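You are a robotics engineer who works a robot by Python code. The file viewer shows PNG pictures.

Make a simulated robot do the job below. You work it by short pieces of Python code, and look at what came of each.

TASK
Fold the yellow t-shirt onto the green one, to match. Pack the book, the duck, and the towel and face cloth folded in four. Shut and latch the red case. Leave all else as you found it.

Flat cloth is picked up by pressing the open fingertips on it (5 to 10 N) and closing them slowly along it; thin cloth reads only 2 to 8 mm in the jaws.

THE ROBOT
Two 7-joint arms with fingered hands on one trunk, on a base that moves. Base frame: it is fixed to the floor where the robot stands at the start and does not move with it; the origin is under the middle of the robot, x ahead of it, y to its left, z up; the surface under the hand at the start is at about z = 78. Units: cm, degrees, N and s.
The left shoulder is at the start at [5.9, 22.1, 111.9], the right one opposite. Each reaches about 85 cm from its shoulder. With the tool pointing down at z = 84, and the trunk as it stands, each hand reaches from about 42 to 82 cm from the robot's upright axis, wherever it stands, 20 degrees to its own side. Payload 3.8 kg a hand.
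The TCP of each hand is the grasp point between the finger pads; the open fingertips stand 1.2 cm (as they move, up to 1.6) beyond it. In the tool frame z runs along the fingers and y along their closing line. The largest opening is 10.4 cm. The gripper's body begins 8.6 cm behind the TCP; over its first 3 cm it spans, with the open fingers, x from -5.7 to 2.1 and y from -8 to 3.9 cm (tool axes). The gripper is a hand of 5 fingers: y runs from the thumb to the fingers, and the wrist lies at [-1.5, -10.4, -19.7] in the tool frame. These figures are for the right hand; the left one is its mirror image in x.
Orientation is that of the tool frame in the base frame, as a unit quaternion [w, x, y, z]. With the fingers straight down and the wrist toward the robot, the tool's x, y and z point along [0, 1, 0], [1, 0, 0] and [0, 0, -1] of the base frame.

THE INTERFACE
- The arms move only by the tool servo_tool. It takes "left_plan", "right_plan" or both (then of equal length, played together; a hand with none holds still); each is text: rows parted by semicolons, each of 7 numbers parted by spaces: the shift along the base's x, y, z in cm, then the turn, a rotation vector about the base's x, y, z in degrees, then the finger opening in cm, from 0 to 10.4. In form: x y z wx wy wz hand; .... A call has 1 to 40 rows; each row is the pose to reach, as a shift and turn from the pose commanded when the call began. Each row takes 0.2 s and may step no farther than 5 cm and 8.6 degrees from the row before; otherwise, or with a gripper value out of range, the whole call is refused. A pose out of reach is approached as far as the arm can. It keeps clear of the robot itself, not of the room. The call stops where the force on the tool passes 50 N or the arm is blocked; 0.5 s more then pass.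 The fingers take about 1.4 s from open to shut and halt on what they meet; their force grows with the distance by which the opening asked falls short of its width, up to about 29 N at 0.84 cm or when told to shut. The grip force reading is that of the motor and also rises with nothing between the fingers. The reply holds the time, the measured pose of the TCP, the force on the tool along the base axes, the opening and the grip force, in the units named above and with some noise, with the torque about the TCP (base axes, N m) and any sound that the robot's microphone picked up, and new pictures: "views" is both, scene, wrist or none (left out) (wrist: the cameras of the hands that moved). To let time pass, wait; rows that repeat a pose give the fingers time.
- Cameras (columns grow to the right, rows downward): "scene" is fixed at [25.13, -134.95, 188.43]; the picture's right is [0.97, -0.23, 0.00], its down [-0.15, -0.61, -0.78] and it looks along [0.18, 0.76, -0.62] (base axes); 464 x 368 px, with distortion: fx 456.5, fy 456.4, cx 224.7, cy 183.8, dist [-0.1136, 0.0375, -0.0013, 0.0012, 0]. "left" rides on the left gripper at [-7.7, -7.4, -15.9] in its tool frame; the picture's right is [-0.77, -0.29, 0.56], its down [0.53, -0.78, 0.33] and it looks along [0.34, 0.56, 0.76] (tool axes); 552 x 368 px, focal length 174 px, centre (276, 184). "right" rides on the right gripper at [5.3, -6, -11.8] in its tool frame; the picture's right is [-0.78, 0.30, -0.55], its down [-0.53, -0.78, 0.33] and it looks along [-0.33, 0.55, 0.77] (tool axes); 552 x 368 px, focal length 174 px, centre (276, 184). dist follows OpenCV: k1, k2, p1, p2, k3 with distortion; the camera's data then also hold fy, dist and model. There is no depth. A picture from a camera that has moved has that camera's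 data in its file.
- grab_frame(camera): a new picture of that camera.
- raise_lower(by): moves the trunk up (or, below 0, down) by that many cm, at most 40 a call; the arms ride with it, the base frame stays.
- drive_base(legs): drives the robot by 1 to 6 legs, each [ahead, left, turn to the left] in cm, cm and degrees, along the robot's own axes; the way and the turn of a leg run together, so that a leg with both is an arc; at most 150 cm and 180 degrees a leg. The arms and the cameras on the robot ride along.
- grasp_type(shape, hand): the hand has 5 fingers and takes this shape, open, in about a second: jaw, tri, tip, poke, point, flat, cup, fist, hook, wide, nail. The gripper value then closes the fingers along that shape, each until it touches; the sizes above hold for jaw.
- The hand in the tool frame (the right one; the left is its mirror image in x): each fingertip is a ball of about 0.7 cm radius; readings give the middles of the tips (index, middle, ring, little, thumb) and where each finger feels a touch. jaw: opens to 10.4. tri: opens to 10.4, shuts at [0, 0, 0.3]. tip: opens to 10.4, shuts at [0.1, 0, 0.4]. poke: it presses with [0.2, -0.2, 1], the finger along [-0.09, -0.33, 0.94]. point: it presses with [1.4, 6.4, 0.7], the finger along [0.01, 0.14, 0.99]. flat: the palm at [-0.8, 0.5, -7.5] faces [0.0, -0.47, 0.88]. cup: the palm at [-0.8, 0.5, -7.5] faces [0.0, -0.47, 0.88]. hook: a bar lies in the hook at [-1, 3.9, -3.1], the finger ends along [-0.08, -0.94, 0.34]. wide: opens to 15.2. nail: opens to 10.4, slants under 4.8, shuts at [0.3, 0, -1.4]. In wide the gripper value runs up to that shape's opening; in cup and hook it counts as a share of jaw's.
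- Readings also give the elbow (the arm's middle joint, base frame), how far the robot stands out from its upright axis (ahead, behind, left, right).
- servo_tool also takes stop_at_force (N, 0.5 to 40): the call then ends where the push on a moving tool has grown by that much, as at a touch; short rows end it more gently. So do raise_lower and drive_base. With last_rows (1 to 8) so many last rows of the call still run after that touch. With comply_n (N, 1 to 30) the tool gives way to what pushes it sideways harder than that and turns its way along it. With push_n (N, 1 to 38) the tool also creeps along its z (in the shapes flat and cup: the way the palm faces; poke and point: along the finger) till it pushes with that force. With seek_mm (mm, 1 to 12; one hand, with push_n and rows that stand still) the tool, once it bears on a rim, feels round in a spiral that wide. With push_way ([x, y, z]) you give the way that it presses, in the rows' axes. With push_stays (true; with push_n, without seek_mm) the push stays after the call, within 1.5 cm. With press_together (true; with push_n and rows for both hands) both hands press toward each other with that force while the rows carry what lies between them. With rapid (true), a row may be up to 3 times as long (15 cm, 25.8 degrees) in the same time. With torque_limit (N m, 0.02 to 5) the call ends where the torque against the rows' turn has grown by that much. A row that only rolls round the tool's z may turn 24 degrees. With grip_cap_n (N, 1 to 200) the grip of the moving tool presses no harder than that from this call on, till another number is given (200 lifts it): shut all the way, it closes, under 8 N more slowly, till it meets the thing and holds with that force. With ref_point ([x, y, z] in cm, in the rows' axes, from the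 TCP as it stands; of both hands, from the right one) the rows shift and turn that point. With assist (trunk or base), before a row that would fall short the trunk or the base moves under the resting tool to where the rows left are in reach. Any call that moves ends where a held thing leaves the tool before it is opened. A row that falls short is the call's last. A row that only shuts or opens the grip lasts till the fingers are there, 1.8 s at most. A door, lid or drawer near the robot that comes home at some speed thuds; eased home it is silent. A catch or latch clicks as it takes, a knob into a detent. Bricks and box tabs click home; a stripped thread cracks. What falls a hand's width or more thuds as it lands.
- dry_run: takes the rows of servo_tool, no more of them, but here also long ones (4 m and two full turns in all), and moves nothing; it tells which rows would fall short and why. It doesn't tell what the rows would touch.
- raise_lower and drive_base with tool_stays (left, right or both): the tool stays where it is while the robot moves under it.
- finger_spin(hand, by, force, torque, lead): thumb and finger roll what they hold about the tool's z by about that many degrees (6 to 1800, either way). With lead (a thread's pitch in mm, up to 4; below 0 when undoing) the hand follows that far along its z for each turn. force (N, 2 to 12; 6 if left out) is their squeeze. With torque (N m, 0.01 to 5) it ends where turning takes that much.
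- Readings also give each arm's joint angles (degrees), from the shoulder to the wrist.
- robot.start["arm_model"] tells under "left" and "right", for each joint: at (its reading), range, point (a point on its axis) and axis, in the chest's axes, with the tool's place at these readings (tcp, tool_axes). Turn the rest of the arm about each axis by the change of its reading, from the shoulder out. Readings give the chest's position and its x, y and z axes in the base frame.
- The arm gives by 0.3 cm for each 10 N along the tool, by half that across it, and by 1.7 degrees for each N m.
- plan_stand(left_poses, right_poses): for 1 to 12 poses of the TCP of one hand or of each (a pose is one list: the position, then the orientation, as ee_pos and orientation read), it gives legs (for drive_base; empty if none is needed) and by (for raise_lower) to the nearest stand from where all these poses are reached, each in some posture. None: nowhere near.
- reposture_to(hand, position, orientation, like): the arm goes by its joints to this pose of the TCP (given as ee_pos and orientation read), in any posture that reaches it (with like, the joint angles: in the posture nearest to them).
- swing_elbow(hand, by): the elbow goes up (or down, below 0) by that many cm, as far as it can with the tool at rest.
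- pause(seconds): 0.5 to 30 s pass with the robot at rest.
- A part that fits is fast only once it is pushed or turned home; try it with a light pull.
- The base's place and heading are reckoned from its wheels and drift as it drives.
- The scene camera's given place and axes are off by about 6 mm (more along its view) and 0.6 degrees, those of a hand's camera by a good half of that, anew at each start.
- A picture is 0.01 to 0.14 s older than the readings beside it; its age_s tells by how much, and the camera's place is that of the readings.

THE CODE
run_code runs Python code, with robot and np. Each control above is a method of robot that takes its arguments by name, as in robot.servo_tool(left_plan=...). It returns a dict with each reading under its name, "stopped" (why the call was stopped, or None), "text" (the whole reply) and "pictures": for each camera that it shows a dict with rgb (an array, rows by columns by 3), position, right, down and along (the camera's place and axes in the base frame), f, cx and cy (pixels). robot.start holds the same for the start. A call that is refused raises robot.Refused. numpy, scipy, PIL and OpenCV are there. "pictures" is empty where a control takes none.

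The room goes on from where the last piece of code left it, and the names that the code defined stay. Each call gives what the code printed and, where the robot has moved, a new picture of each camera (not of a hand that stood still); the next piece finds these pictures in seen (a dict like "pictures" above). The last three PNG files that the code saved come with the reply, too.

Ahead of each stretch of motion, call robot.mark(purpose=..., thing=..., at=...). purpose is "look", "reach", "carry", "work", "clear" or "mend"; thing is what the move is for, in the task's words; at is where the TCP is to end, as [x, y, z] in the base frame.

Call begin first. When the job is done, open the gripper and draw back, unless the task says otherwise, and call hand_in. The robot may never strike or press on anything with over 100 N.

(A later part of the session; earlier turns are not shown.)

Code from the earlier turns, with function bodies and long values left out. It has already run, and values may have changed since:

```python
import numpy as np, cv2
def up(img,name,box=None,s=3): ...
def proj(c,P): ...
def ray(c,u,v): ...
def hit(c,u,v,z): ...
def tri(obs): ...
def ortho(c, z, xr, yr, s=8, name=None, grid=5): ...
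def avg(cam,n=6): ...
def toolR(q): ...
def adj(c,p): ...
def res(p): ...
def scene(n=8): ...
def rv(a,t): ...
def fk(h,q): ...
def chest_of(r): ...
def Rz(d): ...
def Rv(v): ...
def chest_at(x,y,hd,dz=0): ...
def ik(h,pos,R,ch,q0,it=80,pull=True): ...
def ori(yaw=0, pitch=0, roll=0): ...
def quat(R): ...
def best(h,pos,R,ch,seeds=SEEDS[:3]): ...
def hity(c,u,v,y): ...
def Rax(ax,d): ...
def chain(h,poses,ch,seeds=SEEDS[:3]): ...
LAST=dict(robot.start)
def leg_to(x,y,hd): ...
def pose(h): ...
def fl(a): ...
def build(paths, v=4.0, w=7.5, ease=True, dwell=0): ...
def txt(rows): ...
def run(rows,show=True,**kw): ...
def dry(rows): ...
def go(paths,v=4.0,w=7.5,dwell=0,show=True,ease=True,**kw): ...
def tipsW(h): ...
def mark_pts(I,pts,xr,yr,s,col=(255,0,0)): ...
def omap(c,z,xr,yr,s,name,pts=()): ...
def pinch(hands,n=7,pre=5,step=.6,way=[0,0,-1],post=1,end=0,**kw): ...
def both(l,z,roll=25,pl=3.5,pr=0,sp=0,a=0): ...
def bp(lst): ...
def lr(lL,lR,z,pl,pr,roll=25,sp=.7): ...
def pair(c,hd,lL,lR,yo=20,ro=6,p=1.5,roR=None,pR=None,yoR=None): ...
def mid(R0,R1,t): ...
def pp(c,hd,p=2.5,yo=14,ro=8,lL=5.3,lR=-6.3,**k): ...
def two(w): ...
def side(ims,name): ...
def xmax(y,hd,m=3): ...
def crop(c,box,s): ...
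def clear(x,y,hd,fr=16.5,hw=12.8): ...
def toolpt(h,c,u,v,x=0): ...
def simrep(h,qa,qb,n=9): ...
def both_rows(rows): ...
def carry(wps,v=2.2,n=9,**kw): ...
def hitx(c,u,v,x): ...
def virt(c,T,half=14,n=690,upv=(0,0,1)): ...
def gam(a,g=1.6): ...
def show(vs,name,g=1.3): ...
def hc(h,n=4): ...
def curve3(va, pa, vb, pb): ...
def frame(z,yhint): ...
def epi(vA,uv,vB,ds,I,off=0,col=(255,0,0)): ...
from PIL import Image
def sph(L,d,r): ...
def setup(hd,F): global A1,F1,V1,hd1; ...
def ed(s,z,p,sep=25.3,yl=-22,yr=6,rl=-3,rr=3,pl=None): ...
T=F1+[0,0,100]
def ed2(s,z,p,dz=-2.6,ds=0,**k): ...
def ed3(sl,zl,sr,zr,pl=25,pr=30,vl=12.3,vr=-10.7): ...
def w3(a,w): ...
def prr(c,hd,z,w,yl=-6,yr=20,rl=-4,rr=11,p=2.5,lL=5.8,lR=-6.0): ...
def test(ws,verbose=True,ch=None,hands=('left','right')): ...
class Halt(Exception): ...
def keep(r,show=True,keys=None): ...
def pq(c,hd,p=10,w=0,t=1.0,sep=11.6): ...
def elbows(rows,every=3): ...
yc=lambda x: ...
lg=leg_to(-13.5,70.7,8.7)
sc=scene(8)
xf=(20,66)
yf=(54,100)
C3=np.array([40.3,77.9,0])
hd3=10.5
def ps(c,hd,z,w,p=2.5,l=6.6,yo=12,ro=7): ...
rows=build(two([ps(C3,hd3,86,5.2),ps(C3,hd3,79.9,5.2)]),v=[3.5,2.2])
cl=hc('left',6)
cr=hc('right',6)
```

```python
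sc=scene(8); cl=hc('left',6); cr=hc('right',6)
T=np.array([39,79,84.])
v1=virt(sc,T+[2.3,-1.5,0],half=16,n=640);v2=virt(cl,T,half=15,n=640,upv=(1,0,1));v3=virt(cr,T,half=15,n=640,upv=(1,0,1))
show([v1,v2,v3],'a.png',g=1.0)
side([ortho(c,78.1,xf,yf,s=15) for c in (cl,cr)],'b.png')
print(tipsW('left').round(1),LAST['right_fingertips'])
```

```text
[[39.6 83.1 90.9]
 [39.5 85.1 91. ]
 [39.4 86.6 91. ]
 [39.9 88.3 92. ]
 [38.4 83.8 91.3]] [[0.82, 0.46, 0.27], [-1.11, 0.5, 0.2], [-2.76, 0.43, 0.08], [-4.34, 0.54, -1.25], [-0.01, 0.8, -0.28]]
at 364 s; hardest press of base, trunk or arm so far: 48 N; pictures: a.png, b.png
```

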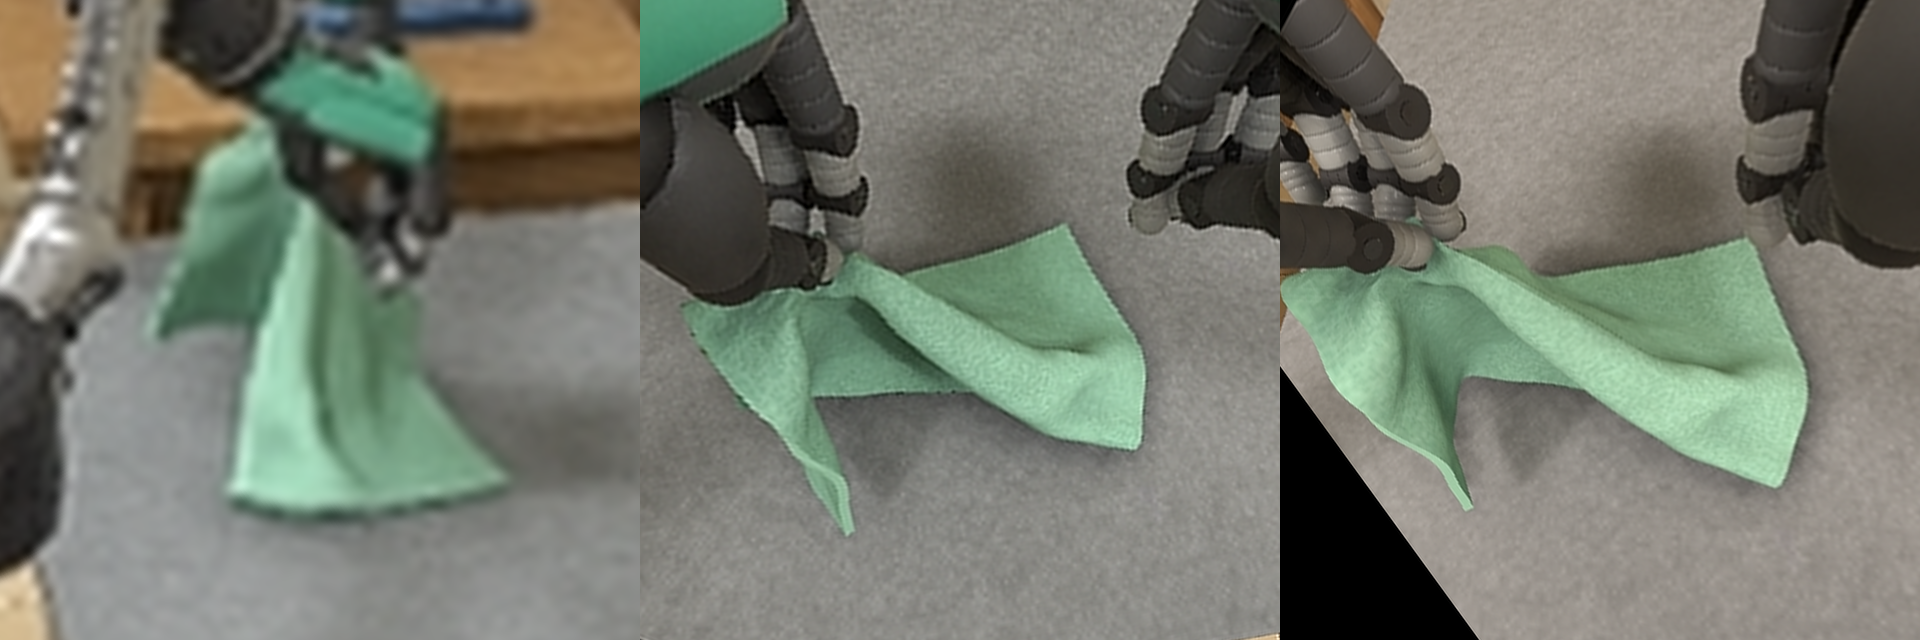

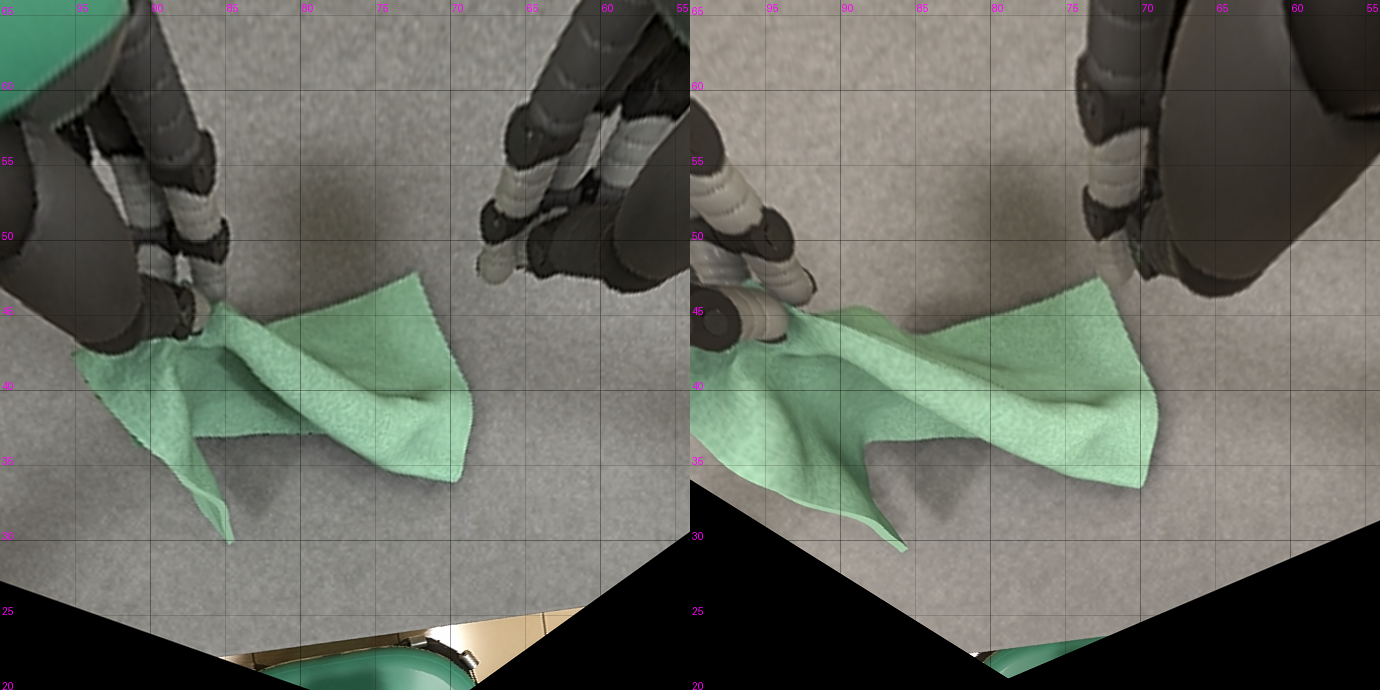

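```python
E=tri([(v2,1139-640,447),(v3,1779-1280,486)]);print('end',E)
print('FR',tri([(v2,1065-640,225),(v3,1747-1280,238)]))
print('NL',tri([(v2,850-640,533),(v3,1471-1280,510)]))
print('bend',tri([(v2,1143-640,355),(v3,1807-1280,385)]))
print('crease',tri([(v2,1083-640,351),(v3,1725-1280,372)]))
print('top',tri([(v2,856-640,256),(v3,1445-1280,246)]))
G0=np.array([38.9,83.3,90.4])
from PIL import ImageDraw
w1=virt(sc,(39,74,83),half=11,n=640);w2=virt(cl,(37,76,83),half=10,n=640,upv=(1,0,1));w3_=virt(cr,(37,76,83),half=10,n=640,upv=(1,0,1))
ims=[]
for v,off in ((w1,[2.3,-1.5,0]),(w2,0),(w3_,0)):
    I=Image.fromarray(v['rgb']);D=ImageDraw.Draw(I)
    for t in np.linspace(0,1,6):
        u=proj(v,G0+(E[0]-G0)*t+np.array(off));D.ellipse([u[0]-3,u[1]-3,u[0]+3,u[1]+3],outline=(255,0,0))
    ims.append(I)
side(ims,'a.png')
```

```text
end (array([33.46214141, 70.26804441, 80.82832787]), [0.10963409718152024, 0.10963409718152711])
FR (array([46.48562487, 72.73696193, 79.97327221]), [0.0973625869279391, 0.09736258692794765])
NL (array([29.66774316, 83.91494944, 81.72918851]), [0.09089778361991534, 0.09089778361992926])
bend (array([38.44295257, 69.19927695, 80.03955693]), [0.08652362627616153, 0.08652362627616017])
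crease (array([37.67019627, 73.11873438, 83.05259916]), [0.08093630643297559, 0.08093630643298057])
top (array([38.05087363, 82.51640342, 91.99452682]), [0.021159102991610303, 0.021159102991611382])
at 364 s; hardest press of base, trunk or arm so far: 48 N; pictures: a.png
```

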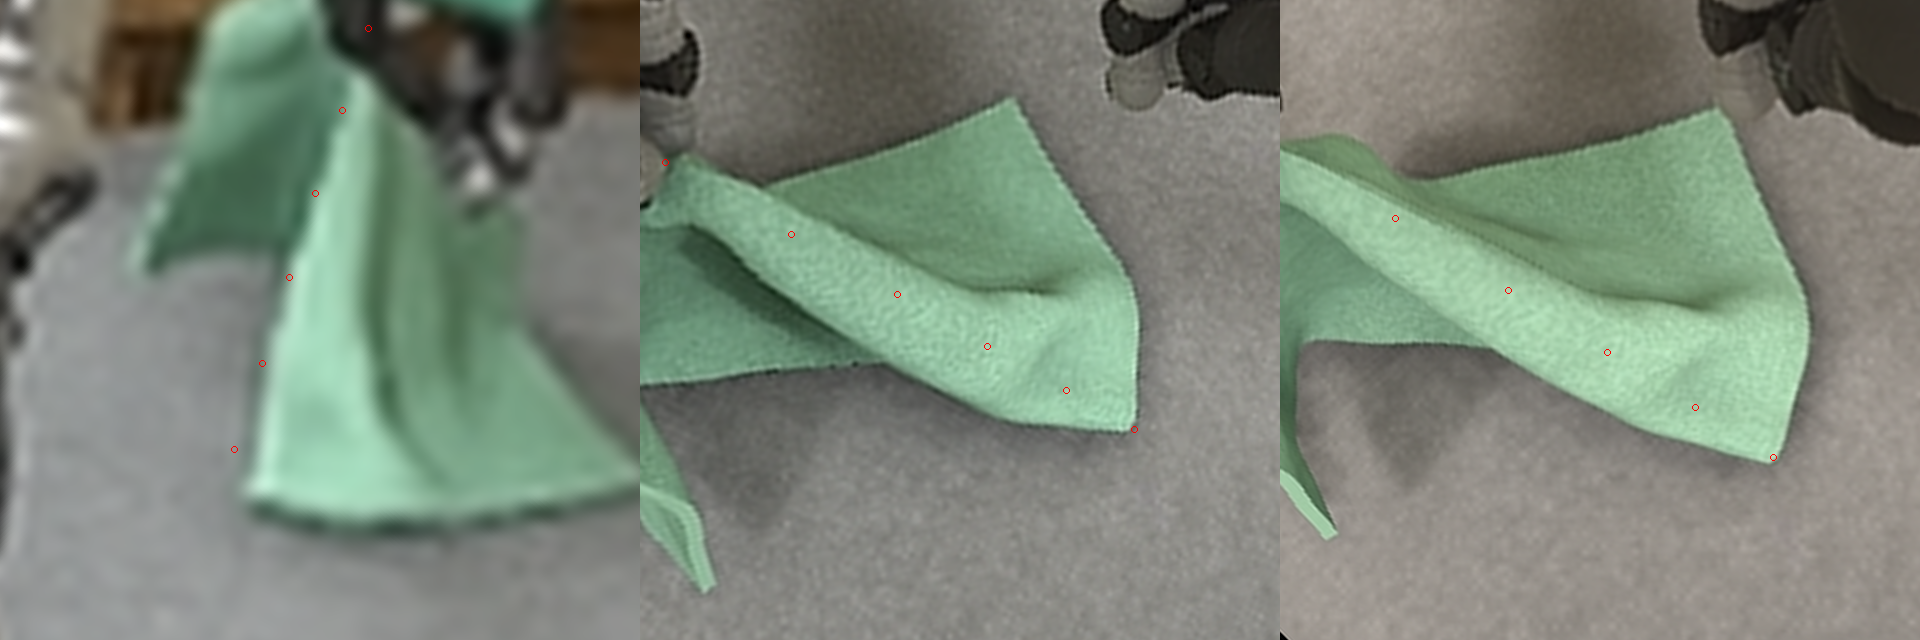

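```python
RM=ori(-3,2.5,9)
rows=build({'right':[((36.4,72.4,87),RM,5.6),((35.4,73.4,81.1),RM,5.6)]},v=2.0);_=dry(rows);elbows(rows)
robot.mark(purpose='mend',thing='face cloth',at=[35.4,73.4,81.1])
r=run(rows)
cl=hc('left',6); cr=hc('right',6); sc=scene(8)
P=pose('right')[0]
show([virt(cl,P,half=8,n=640,upv=(1,0,1)),virt(cr,P,half=8,n=640,upv=(1,0,1)),virt(sc,P+[2.3,-1.5,0],half=10,n=640)],'a.png',g=1.1)
```

```text
dry 8 rows: every row is in reach
right fingertips at the last pose, as now bent (base frame): [[35.9, 74.3, 80.8], [35.8, 72.4, 80.7], [35.6, 70.7, 80.5], [35.6, 69.0, 81.6], [36.1, 73.4, 81.4]]
right elbow [[22, 35, 100], [22, 37, 98], [22, 37, 96]] q [ 76.  42. -76. 128.  30. -91.  93.] err 0.0
t 365.5 stopped: None base [-13.2, 71.51, 9.2] chest [-9.39, 72.11, 107.7]
  left [38.49, 84.12, 91.35] F [0.4, 0.6, -0.1] w 0.21 g 29.0 q [79.6, 40.4, -57.6, 116.7, 54.9, -81.6, 49.7]
  right [35.31, 73.46, 81.05] F [0.3, 0.3, -0.3] w 5.43 g 0.1 q [75.2, 42.3, -75.7, 127.9, 30.4, -91.4, 92.8]
  > right joints allow a turn about the tool's z of: [80.0, -230.0]
  > hardest press of base, trunk or arm so far: 48 N
  > stops so far: 1
  elbows [10.51, 114.89, 98.5] [21.39, 36.79, 96.21]
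at 366 s; hardest press of base, trunk or arm so far: 48 N; pictures: scene, right, a.png
```

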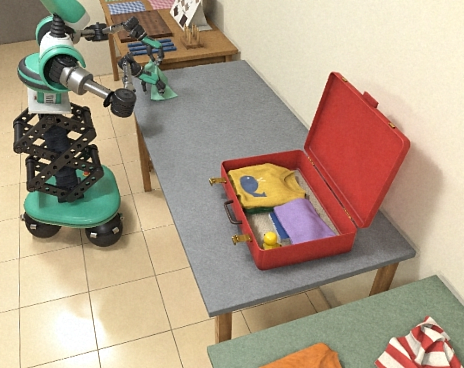

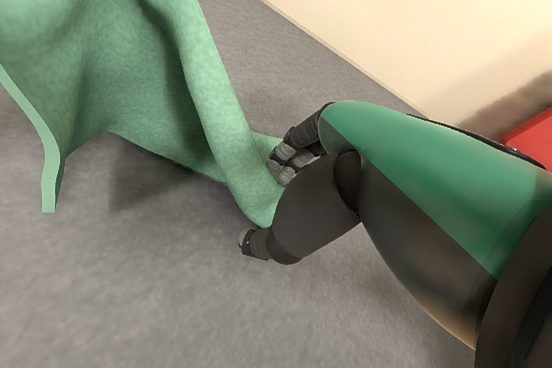

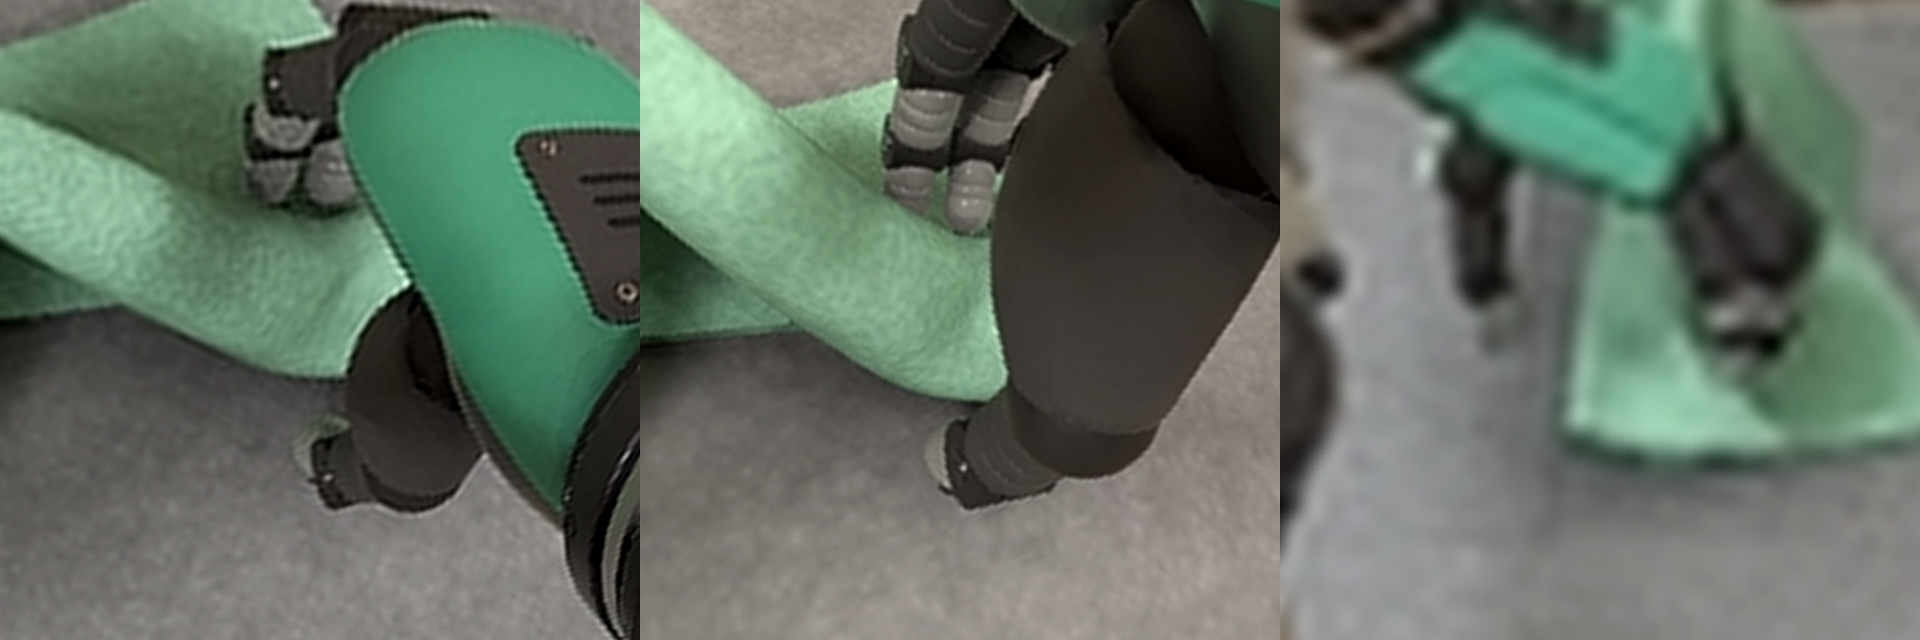

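```python
rows={'right':np.array([[0.1,0.3,-0.5,0,0,0,5.2],[0.2,0.5,-0.8,0,0,0,4.3],[0.2,0.5,-0.8,0,0,0,3.3],[0.2,0.5,-0.8,0,0,0,2.3],[0.2,0.5,-0.8,0,0,0,1.3],[0.2,0.5,-0.8,0,0,0,0]])}
r=run(rows)
cl=hc('left',6); cr=hc('right',6); sc=scene(8)
P=pose('right')[0]
show([virt(cl,P,half=8,n=640,upv=(1,0,1)),virt(cr,P,half=8,n=640,upv=(1,0,1)),virt(sc,P+[2.3,-1.5,0],half=10,n=640)],'a.png',g=1.1)
print(LAST['right_fingertips'])
```

```text
t 367.8 stopped: None base [-13.2, 71.51, 9.2] chest [-9.4, 72.12, 107.7]
  left [38.48, 84.13, 91.33] F [0.3, 0.4, -0.3] w 0.18 g 28.7 q [79.6, 40.4, -57.6, 116.7, 54.9, -81.5, 49.7]
  right [35.56, 73.91, 80.31] F [0.5, 0.0, 0.7] w 0.99 g 0.1 q [74.6, 41.3, -76.4, 126.6, 29.3, -90.8, 93.0]
  > left_mean force: [0.23, 0.47, -0.19]
  > right_mean force: [0.46, 0.18, 0.25]
  > right joints allow a turn about the tool's z of: [80.0, -220.0]
  > hardest press of base, trunk or arm so far: 48 N
  > stops so far: 1
  elbows [10.51, 114.89, 98.5] [21.52, 37.31, 95.91]
[[0.58, 1.08, 0.34], [-1.01, 1.08, 0.34], [-2.82, 0.96, 0.15], [-4.19, 1.39, -1.28], [0.03, -1.48, 0.38]]
at 368 s; hardest press of base, trunk or arm so far: 48 N; pictures: scene, right, a.png
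```

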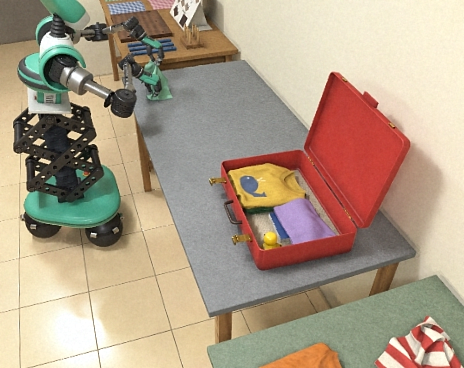

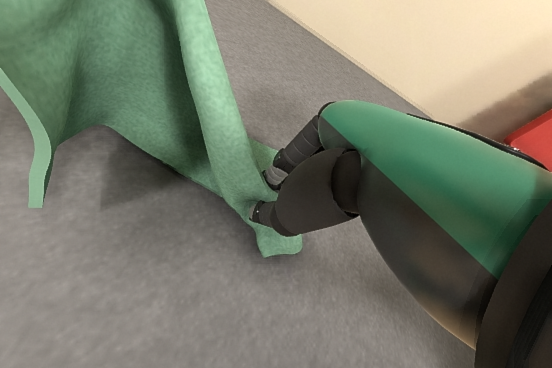

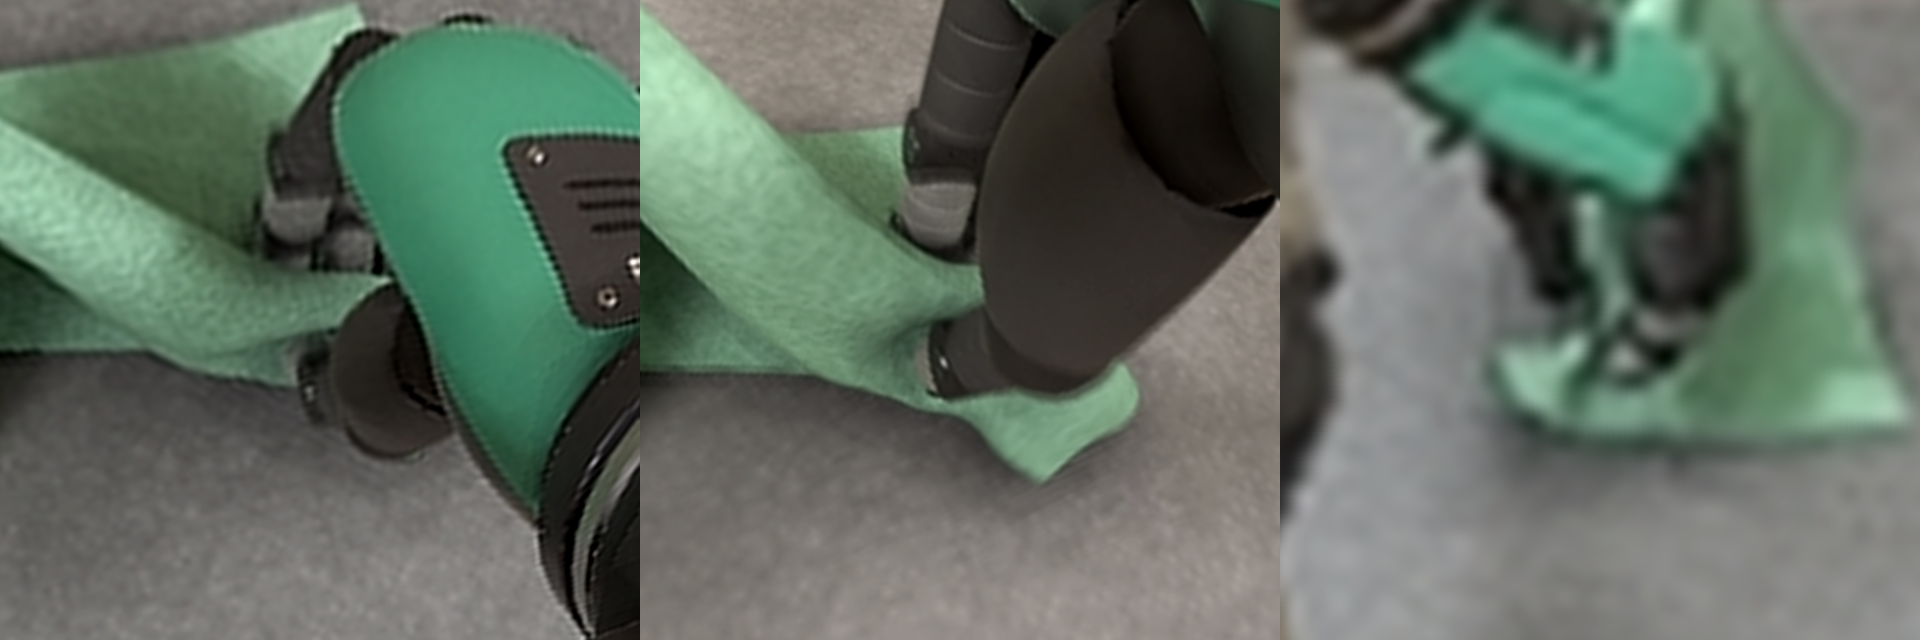

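```python
r=keep(robot.pause(seconds=0.5))
cl=hc('left',10); cr=hc('right',10); sc=scene(14)
show([virt(cr,(33,70,79.5),half=4.5,n=640,upv=(1,0,1)),virt(cl,(42,76,80),half=11,n=640,upv=(1,0,1)),virt(sc,(42,74,83),half=14,n=640)],'a.png',g=1.0)
up(cr['rgb'],'b.png',box=(0,0,340,300),s=4)
print(LAST['right_fingertips'])
```

```text
t 368.9 stopped: None base [-13.2, 71.51, 9.2] chest [-9.4, 72.12, 107.7]
  left [38.48, 84.12, 91.32] F [0.2, 0.2, -0.5] w 0.18 g 29.1 q [79.6, 40.4, -57.6, 116.7, 54.9, -81.5, 49.7]
  right [35.56, 73.92, 80.34] F [0.5, 0.7, 1.2] w 0.0 g 28.8 q [74.7, 41.3, -76.4, 126.6, 29.3, -90.8, 92.9]
  > left_mean force: [0.15, 0.2, -0.47]
  > right_mean force: [0.7, 0.47, 1.14]
  > hardest press of base, trunk or arm so far: 48 N
  > stops so far: 1
  elbows [10.51, 114.89, 98.5] [21.52, 37.31, 95.91]
[[0.56, 0.54, 0.48], [-1.4, 0.44, 0.34], [-2.76, -0.01, 0.0], [-4.22, 0.05, -1.24], [0.02, -1.01, 0.3]]
at 369 s; hardest press of base, trunk or arm so far: 48 N; pictures: scene, a.png, b.png
```

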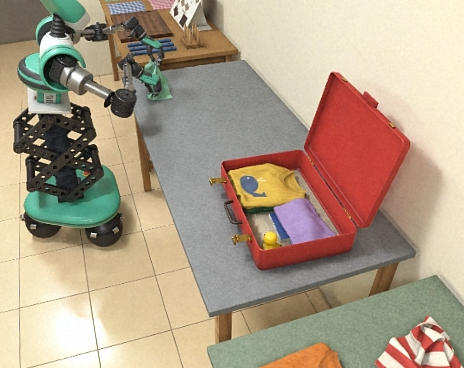

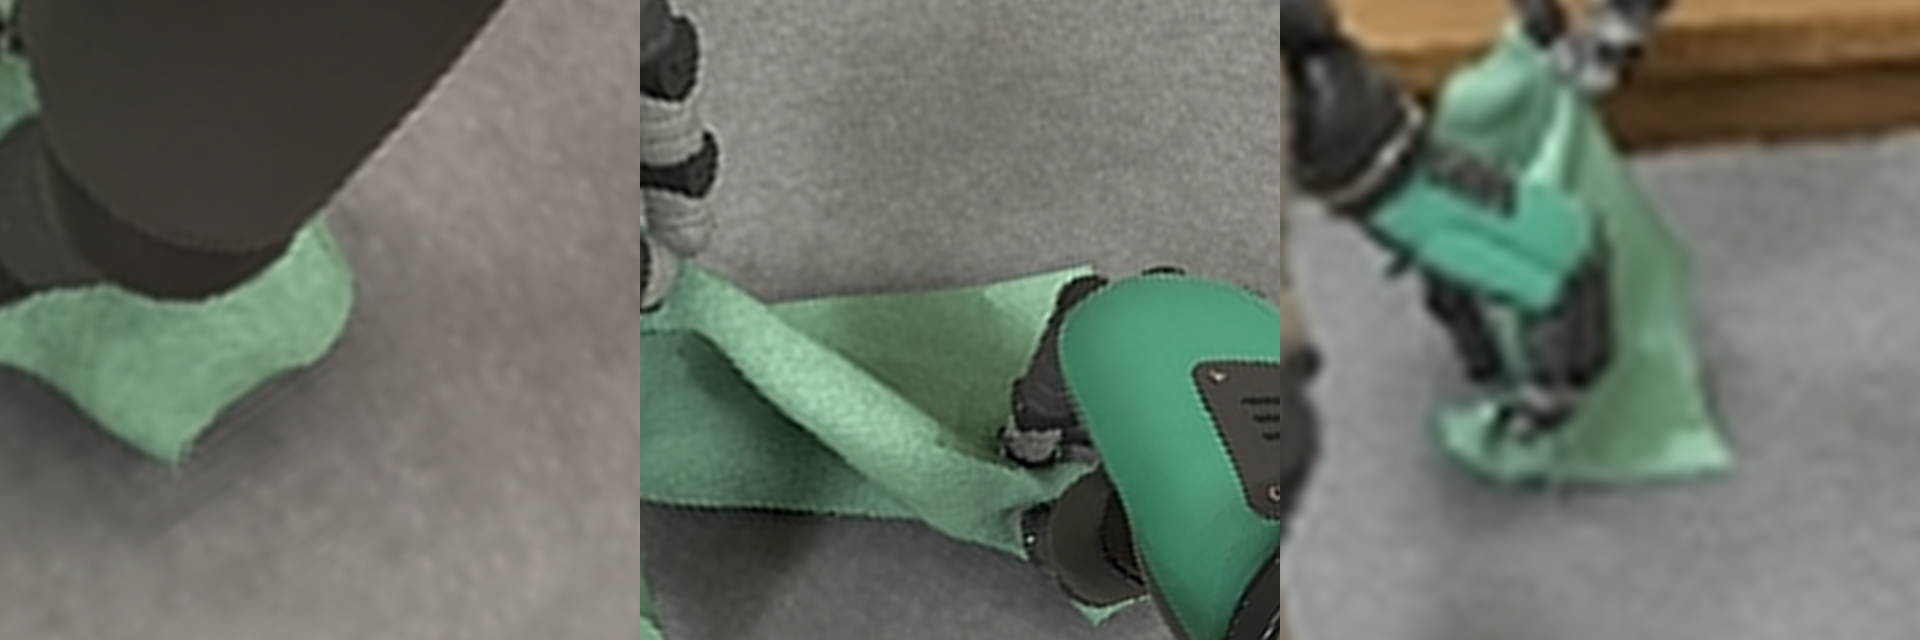

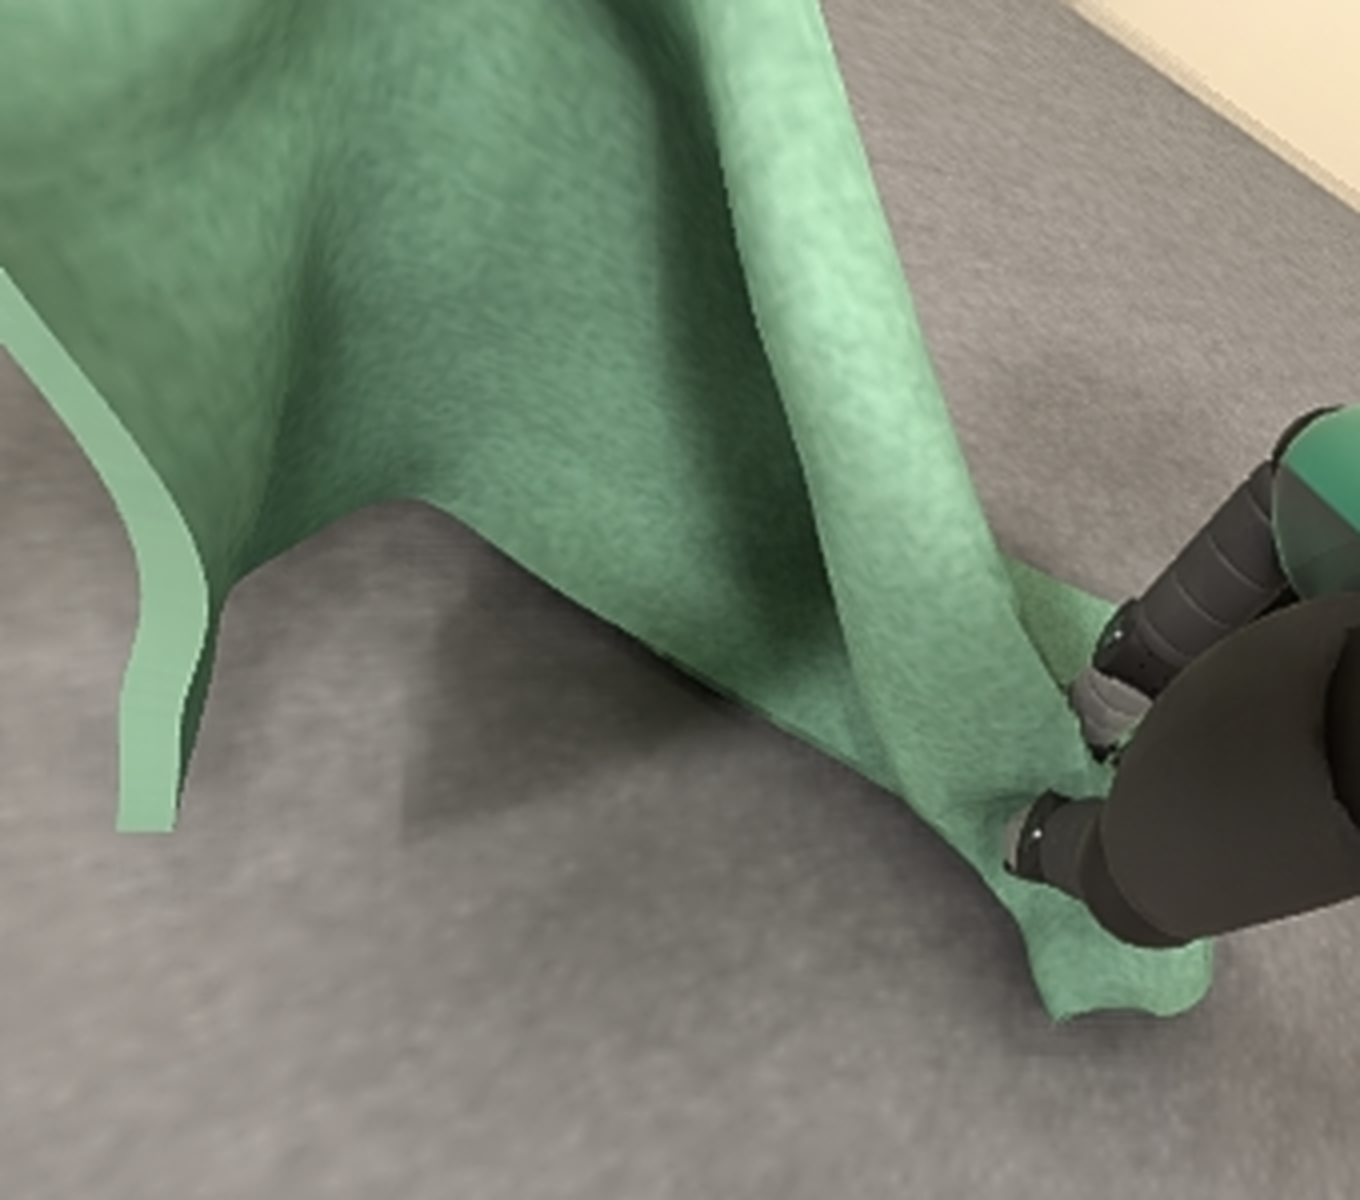

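```python
Lp,LR=pose('left')
robot.mark(purpose='mend',thing='face cloth',at=[39.5,70.5,93.5])
r=go({'left':[(Lp+[0,0,1],LR,0),(Lp+[0,0,2.3],LR,0)],'right':[((37.3,71.6,86.5),RM,0),((39.3,70.5,93.6),ori(12,2.5,7),0)]},v=1.8)
cl=hc('left',6); cr=hc('right',6); sc=scene(10)
T=np.array([39,77,86.])
v1=virt(sc,T+[2.3,-1.5,0],half=17,n=640);v2=virt(cl,T,half=17,n=640,upv=(1,0,1));v3=virt(cr,T,half=17,n=640,upv=(1,0,1))
show([v1,v2,v3],'a.png',g=1.0)
```

```text
t 371.3 stopped: None base [-13.2, 71.51, 9.2] chest [-9.33, 72.12, 107.63]
  left [38.55, 84.16, 93.62] F [0.3, 0.4, -0.3] w 0.18 g 28.6 q [82.0, 39.5, -56.0, 116.0, 57.3, -84.2, 49.3]
  right [39.32, 70.53, 93.57] F [0.1, 0.5, -0.8] w 0.0 g 29.5 q [87.7, 49.1, -62.6, 124.2, 55.4, -86.7, 67.1]
  > left joints allow a turn about the tool's z of: [190.0, -140.0]
  > right joints allow a turn about the tool's z of: [140.0, -220.0]
  > hardest press of base, trunk or arm so far: 48 N
  > stops so far: 1
  elbows [11.11, 114.61, 99.4] [21.52, 34.01, 102.21]
at 372 s; hardest press of base, trunk or arm so far: 48 N; pictures: scene, right, left, a.png
```

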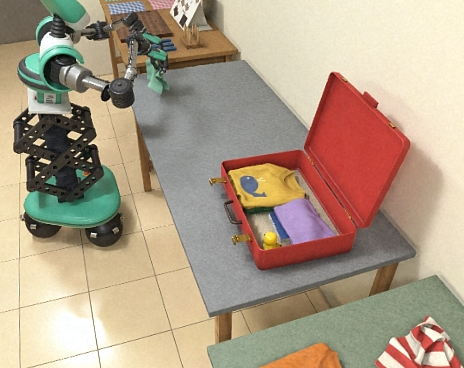

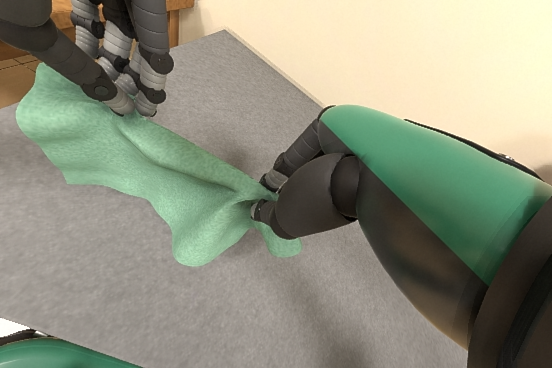

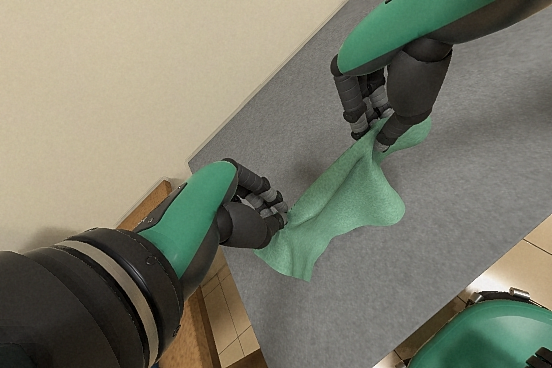

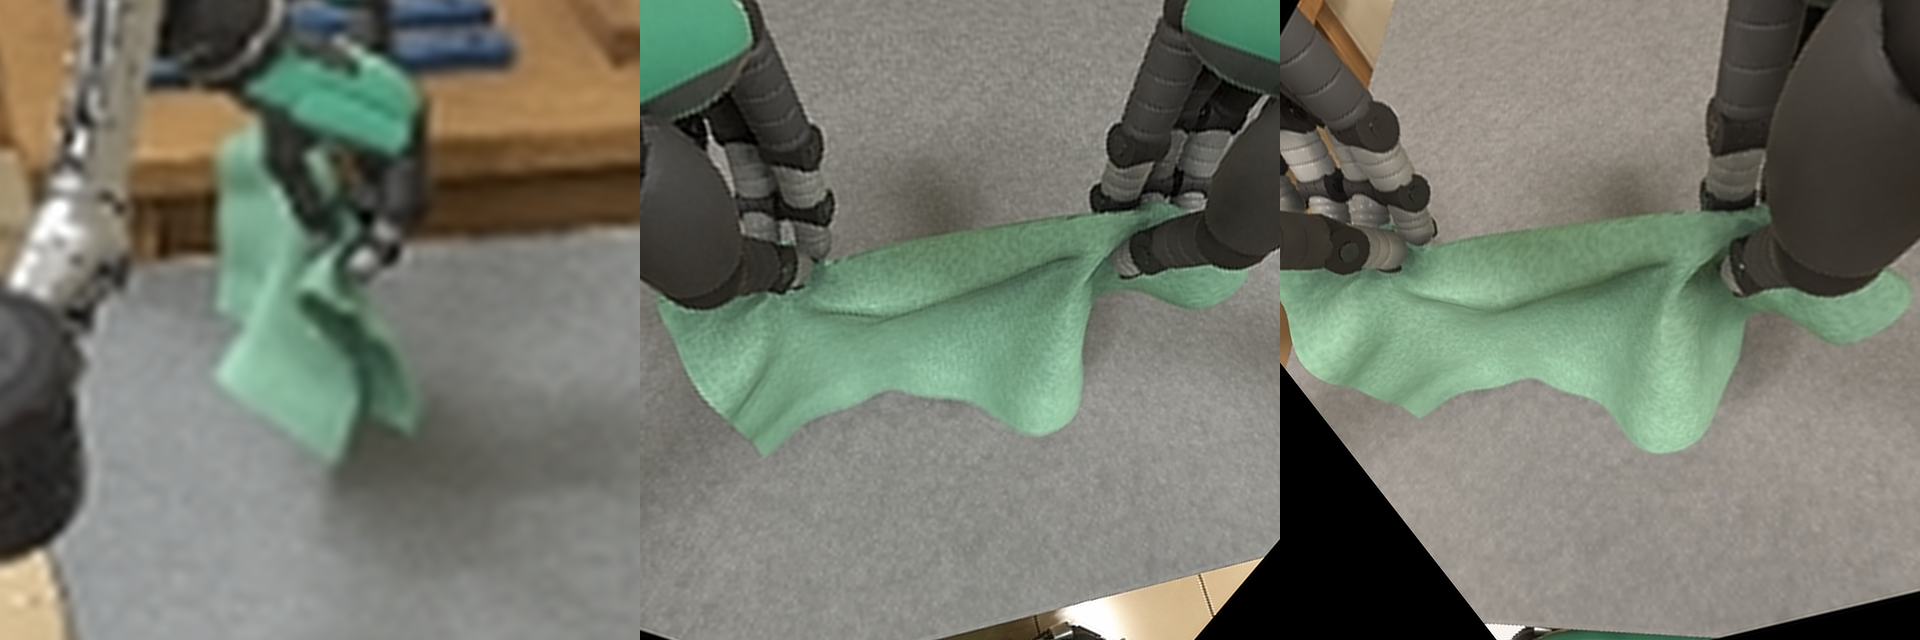

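```python
Lp,LR=pose('left');Rp,RR=pose('right')
def sh2(dx,z,w=0,dl=0): return ((Lp[0]+dx+dl,Lp[1]+0.05*dx*0,z),LR,w),((Rp[0]+dx,Rp[1],z+0.4),RR,w)
ws=[sh2(1.5,91.3),sh2(8,85.6,dl=.4),sh2(14,80.8,dl=.8),sh2(17,80.0,dl=.8)]
rows=build(two(ws),v=1.6);_=dry(rows);elbows(rows)
robot.mark(purpose='work',thing='face cloth',at=fl(ws[-1][1][0]))
r=run(rows)
cl=hc('left',6); cr=hc('right',6); sc=scene(10)
side([ortho(c,78.4,xf,yf,s=13) for c in (cl,cr,sc)],'a.png')
```

```text
dry 16 rows: every row is in reach
left fingertips at the last pose, as now bent (base frame): [[57.3, 83.1, 79.6], [57.2, 85.0, 79.7], [57.1, 86.7, 79.7], [57.6, 88.4, 80.7], [56.1, 83.8, 79.9]]
right fingertips at the last pose, as now bent (base frame): [[56.7, 71.3, 79.9], [57.0, 69.3, 79.8], [56.9, 67.8, 80.0], [57.3, 66.2, 81.0], [55.3, 70.4, 80.0]]
left elbow [[11, 114, 98], [12, 113, 97], [13, 111, 97], [15, 109, 96], [16, 105, 97], [17, 105, 97]] q [ 81.  17. -64.  64.  52. -58.  26.] err 0.0
right elbow [[21, 34, 101], [22, 35, 100], [22, 36, 99], [23, 37, 98], [24, 40, 98], [24, 40, 98]] q [ 81.  35. -70.  83.  48. -60.  48.] err 0.0
t 376.2 stopped: None base [-13.2, 71.51, 9.2] chest [-9.35, 72.11, 107.67]
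  left [56.27, 84.13, 80.06] F [-0.1, 0.7, 0.3] w 0.18 g 29.2 q [80.4, 16.7, -62.9, 64.0, 51.6, -58.7, 25.9]
  right [56.33, 70.52, 80.4] F [-0.1, 0.3, -0.3] w 0.0 g 28.8 q [80.8, 35.3, -69.3, 82.6, 48.0, -60.6, 47.7]
  > left joints allow a turn about the tool's z of: [50.0, -70.0]
  > right joints allow a turn about the tool's z of: [90.0, -80.0]
  > hardest press of base, trunk or arm so far: 48 N
  > stops so far: 1
  elbows [16.73, 104.48, 96.6] [23.71, 40.09, 97.81]
at 376 s; hardest press of base, trunk or arm so far: 48 N; pictures: scene, right, left, a.png
```

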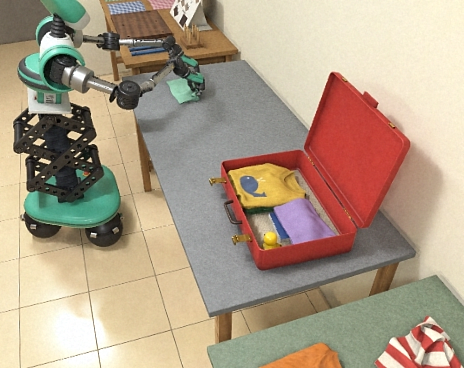

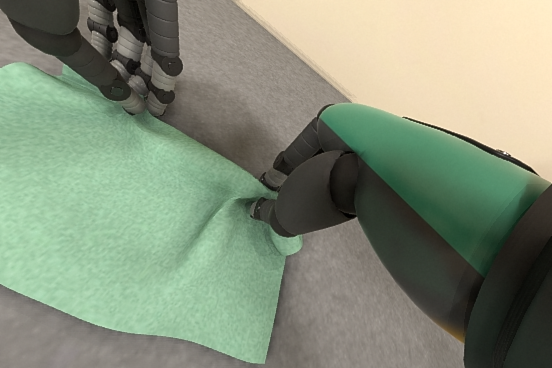

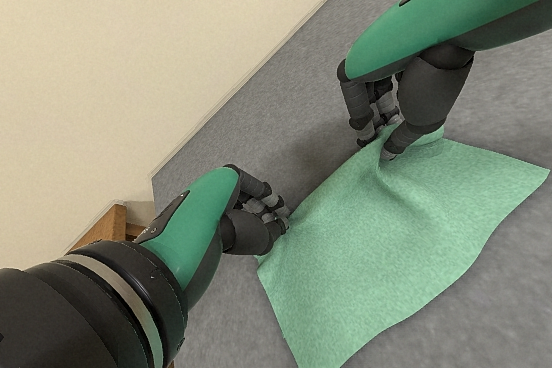

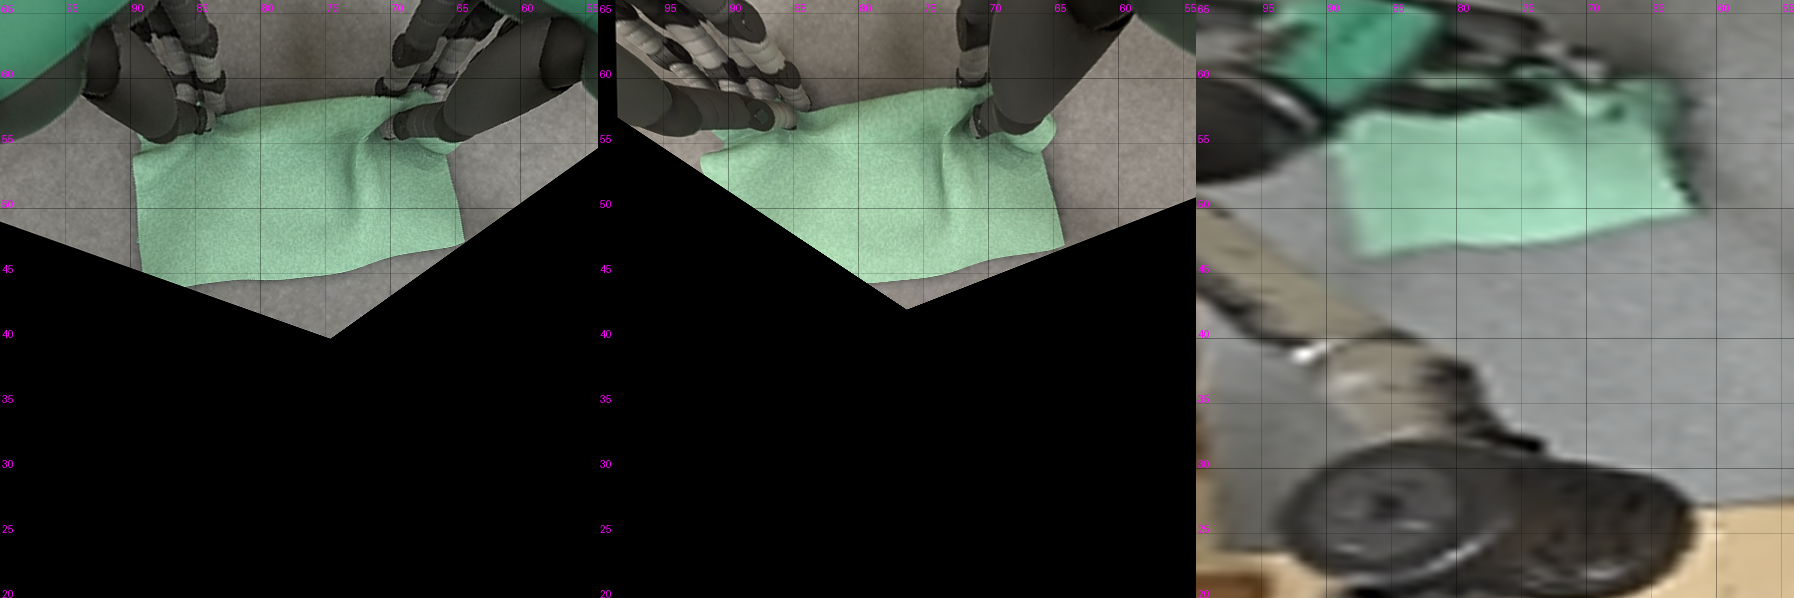

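```python
Lp,LR=pose('left');Rp,RR=pose('right')
Lw=[(Lp,LR,1.2),(Lp+[1.2,.3,0],LR,2.4),(Lp+[3.2,.8,0.3],LR,2.6),(Lp+[3,2,6],LR,3),((50,92,93),ori(-12,8,-7),3),((44,95,98),ori(-12,10,-5),3)]
Rw=[(Rp+[0,0,-.2],RR,1.2),(Rp+[1.8,-.2,-.3],RR,2.4),(Rp+[4.6,-.6,-.1],RR,2.6),(Rp+[4.5,0,6],RR,3),((56,73,90),ori(55,2.5,6),5),((51.3,77.5,87),ori(98,2.5,5),6.2)]
rows=build({'left':Lw,'right':Rw},v=[.3,1.0,1.4,2.6,3.5,3.5],w=8);_=dry(rows);elbows(rows)
robot.mark(purpose='clear',thing='face cloth',at=[51.3,77.5,87])
r=run(rows)
cl=hc('left',6); cr=hc('right',6); sc=scene(10)
side([ortho(c,78.4,xf,yf,s=13) for c in (cl,cr,sc)],'a.png')
```

```text
dry 19 rows: every row is in reach
left fingertips at the last pose, as now bent (base frame): [[45.0, 93.9, 97.7], [45.0, 95.9, 97.8], [45.0, 97.5, 97.8], [45.4, 99.2, 98.8], [43.9, 94.7, 97.8]]
right fingertips at the last pose, as now bent (base frame): [[50.6, 77.9, 86.5], [52.6, 78.1, 86.4], [54.0, 77.9, 86.7], [55.6, 78.2, 87.8], [51.4, 76.5, 86.6]]
left elbow [[17, 104, 97], [18, 102, 99], [17, 105, 100], [13, 113, 99], [10, 116, 100], [8, 118, 101], [7, 118, 101]] q [ 82.  50. -49. 107.  65. -73.  29.] err 0.0
right elbow [[24, 41, 98], [25, 43, 99], [26, 43, 101], [26, 43, 102], [26, 46, 102], [27, 51, 102], [27, 52, 102]] q [ 92.  12. -59.  40.  98. -86. -63.] err 0.0
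t 380.9 stopped: None base [-13.2, 71.51, 9.2] chest [-9.39, 72.11, 107.74]
  left [44.01, 95.04, 97.96] F [0.2, 0.8, -0.2] w 3.04 g 0.1 q [82.5, 50.6, -49.9, 107.2, 65.1, -72.0, 29.3]
  right [51.25, 77.48, 86.95] F [-0.1, 0.1, -0.2] w 6.14 g 0.1 q [91.3, 12.1, -57.4, 40.9, 96.9, -86.1, -62.8]
  > left joints allow a turn about the tool's z of: [130.0, -170.0]
  > right joints allow a turn about the tool's z of: [170.0, -10.0]
  > hardest press of base, trunk or arm so far: 48 N
  > stops so far: 1
  elbows [6.99, 118.48, 101.3] [26.8, 51.7, 102.21]
at 381 s; hardest press of base, trunk or arm so far: 48 N; pictures: scene, right, left, a.png
```

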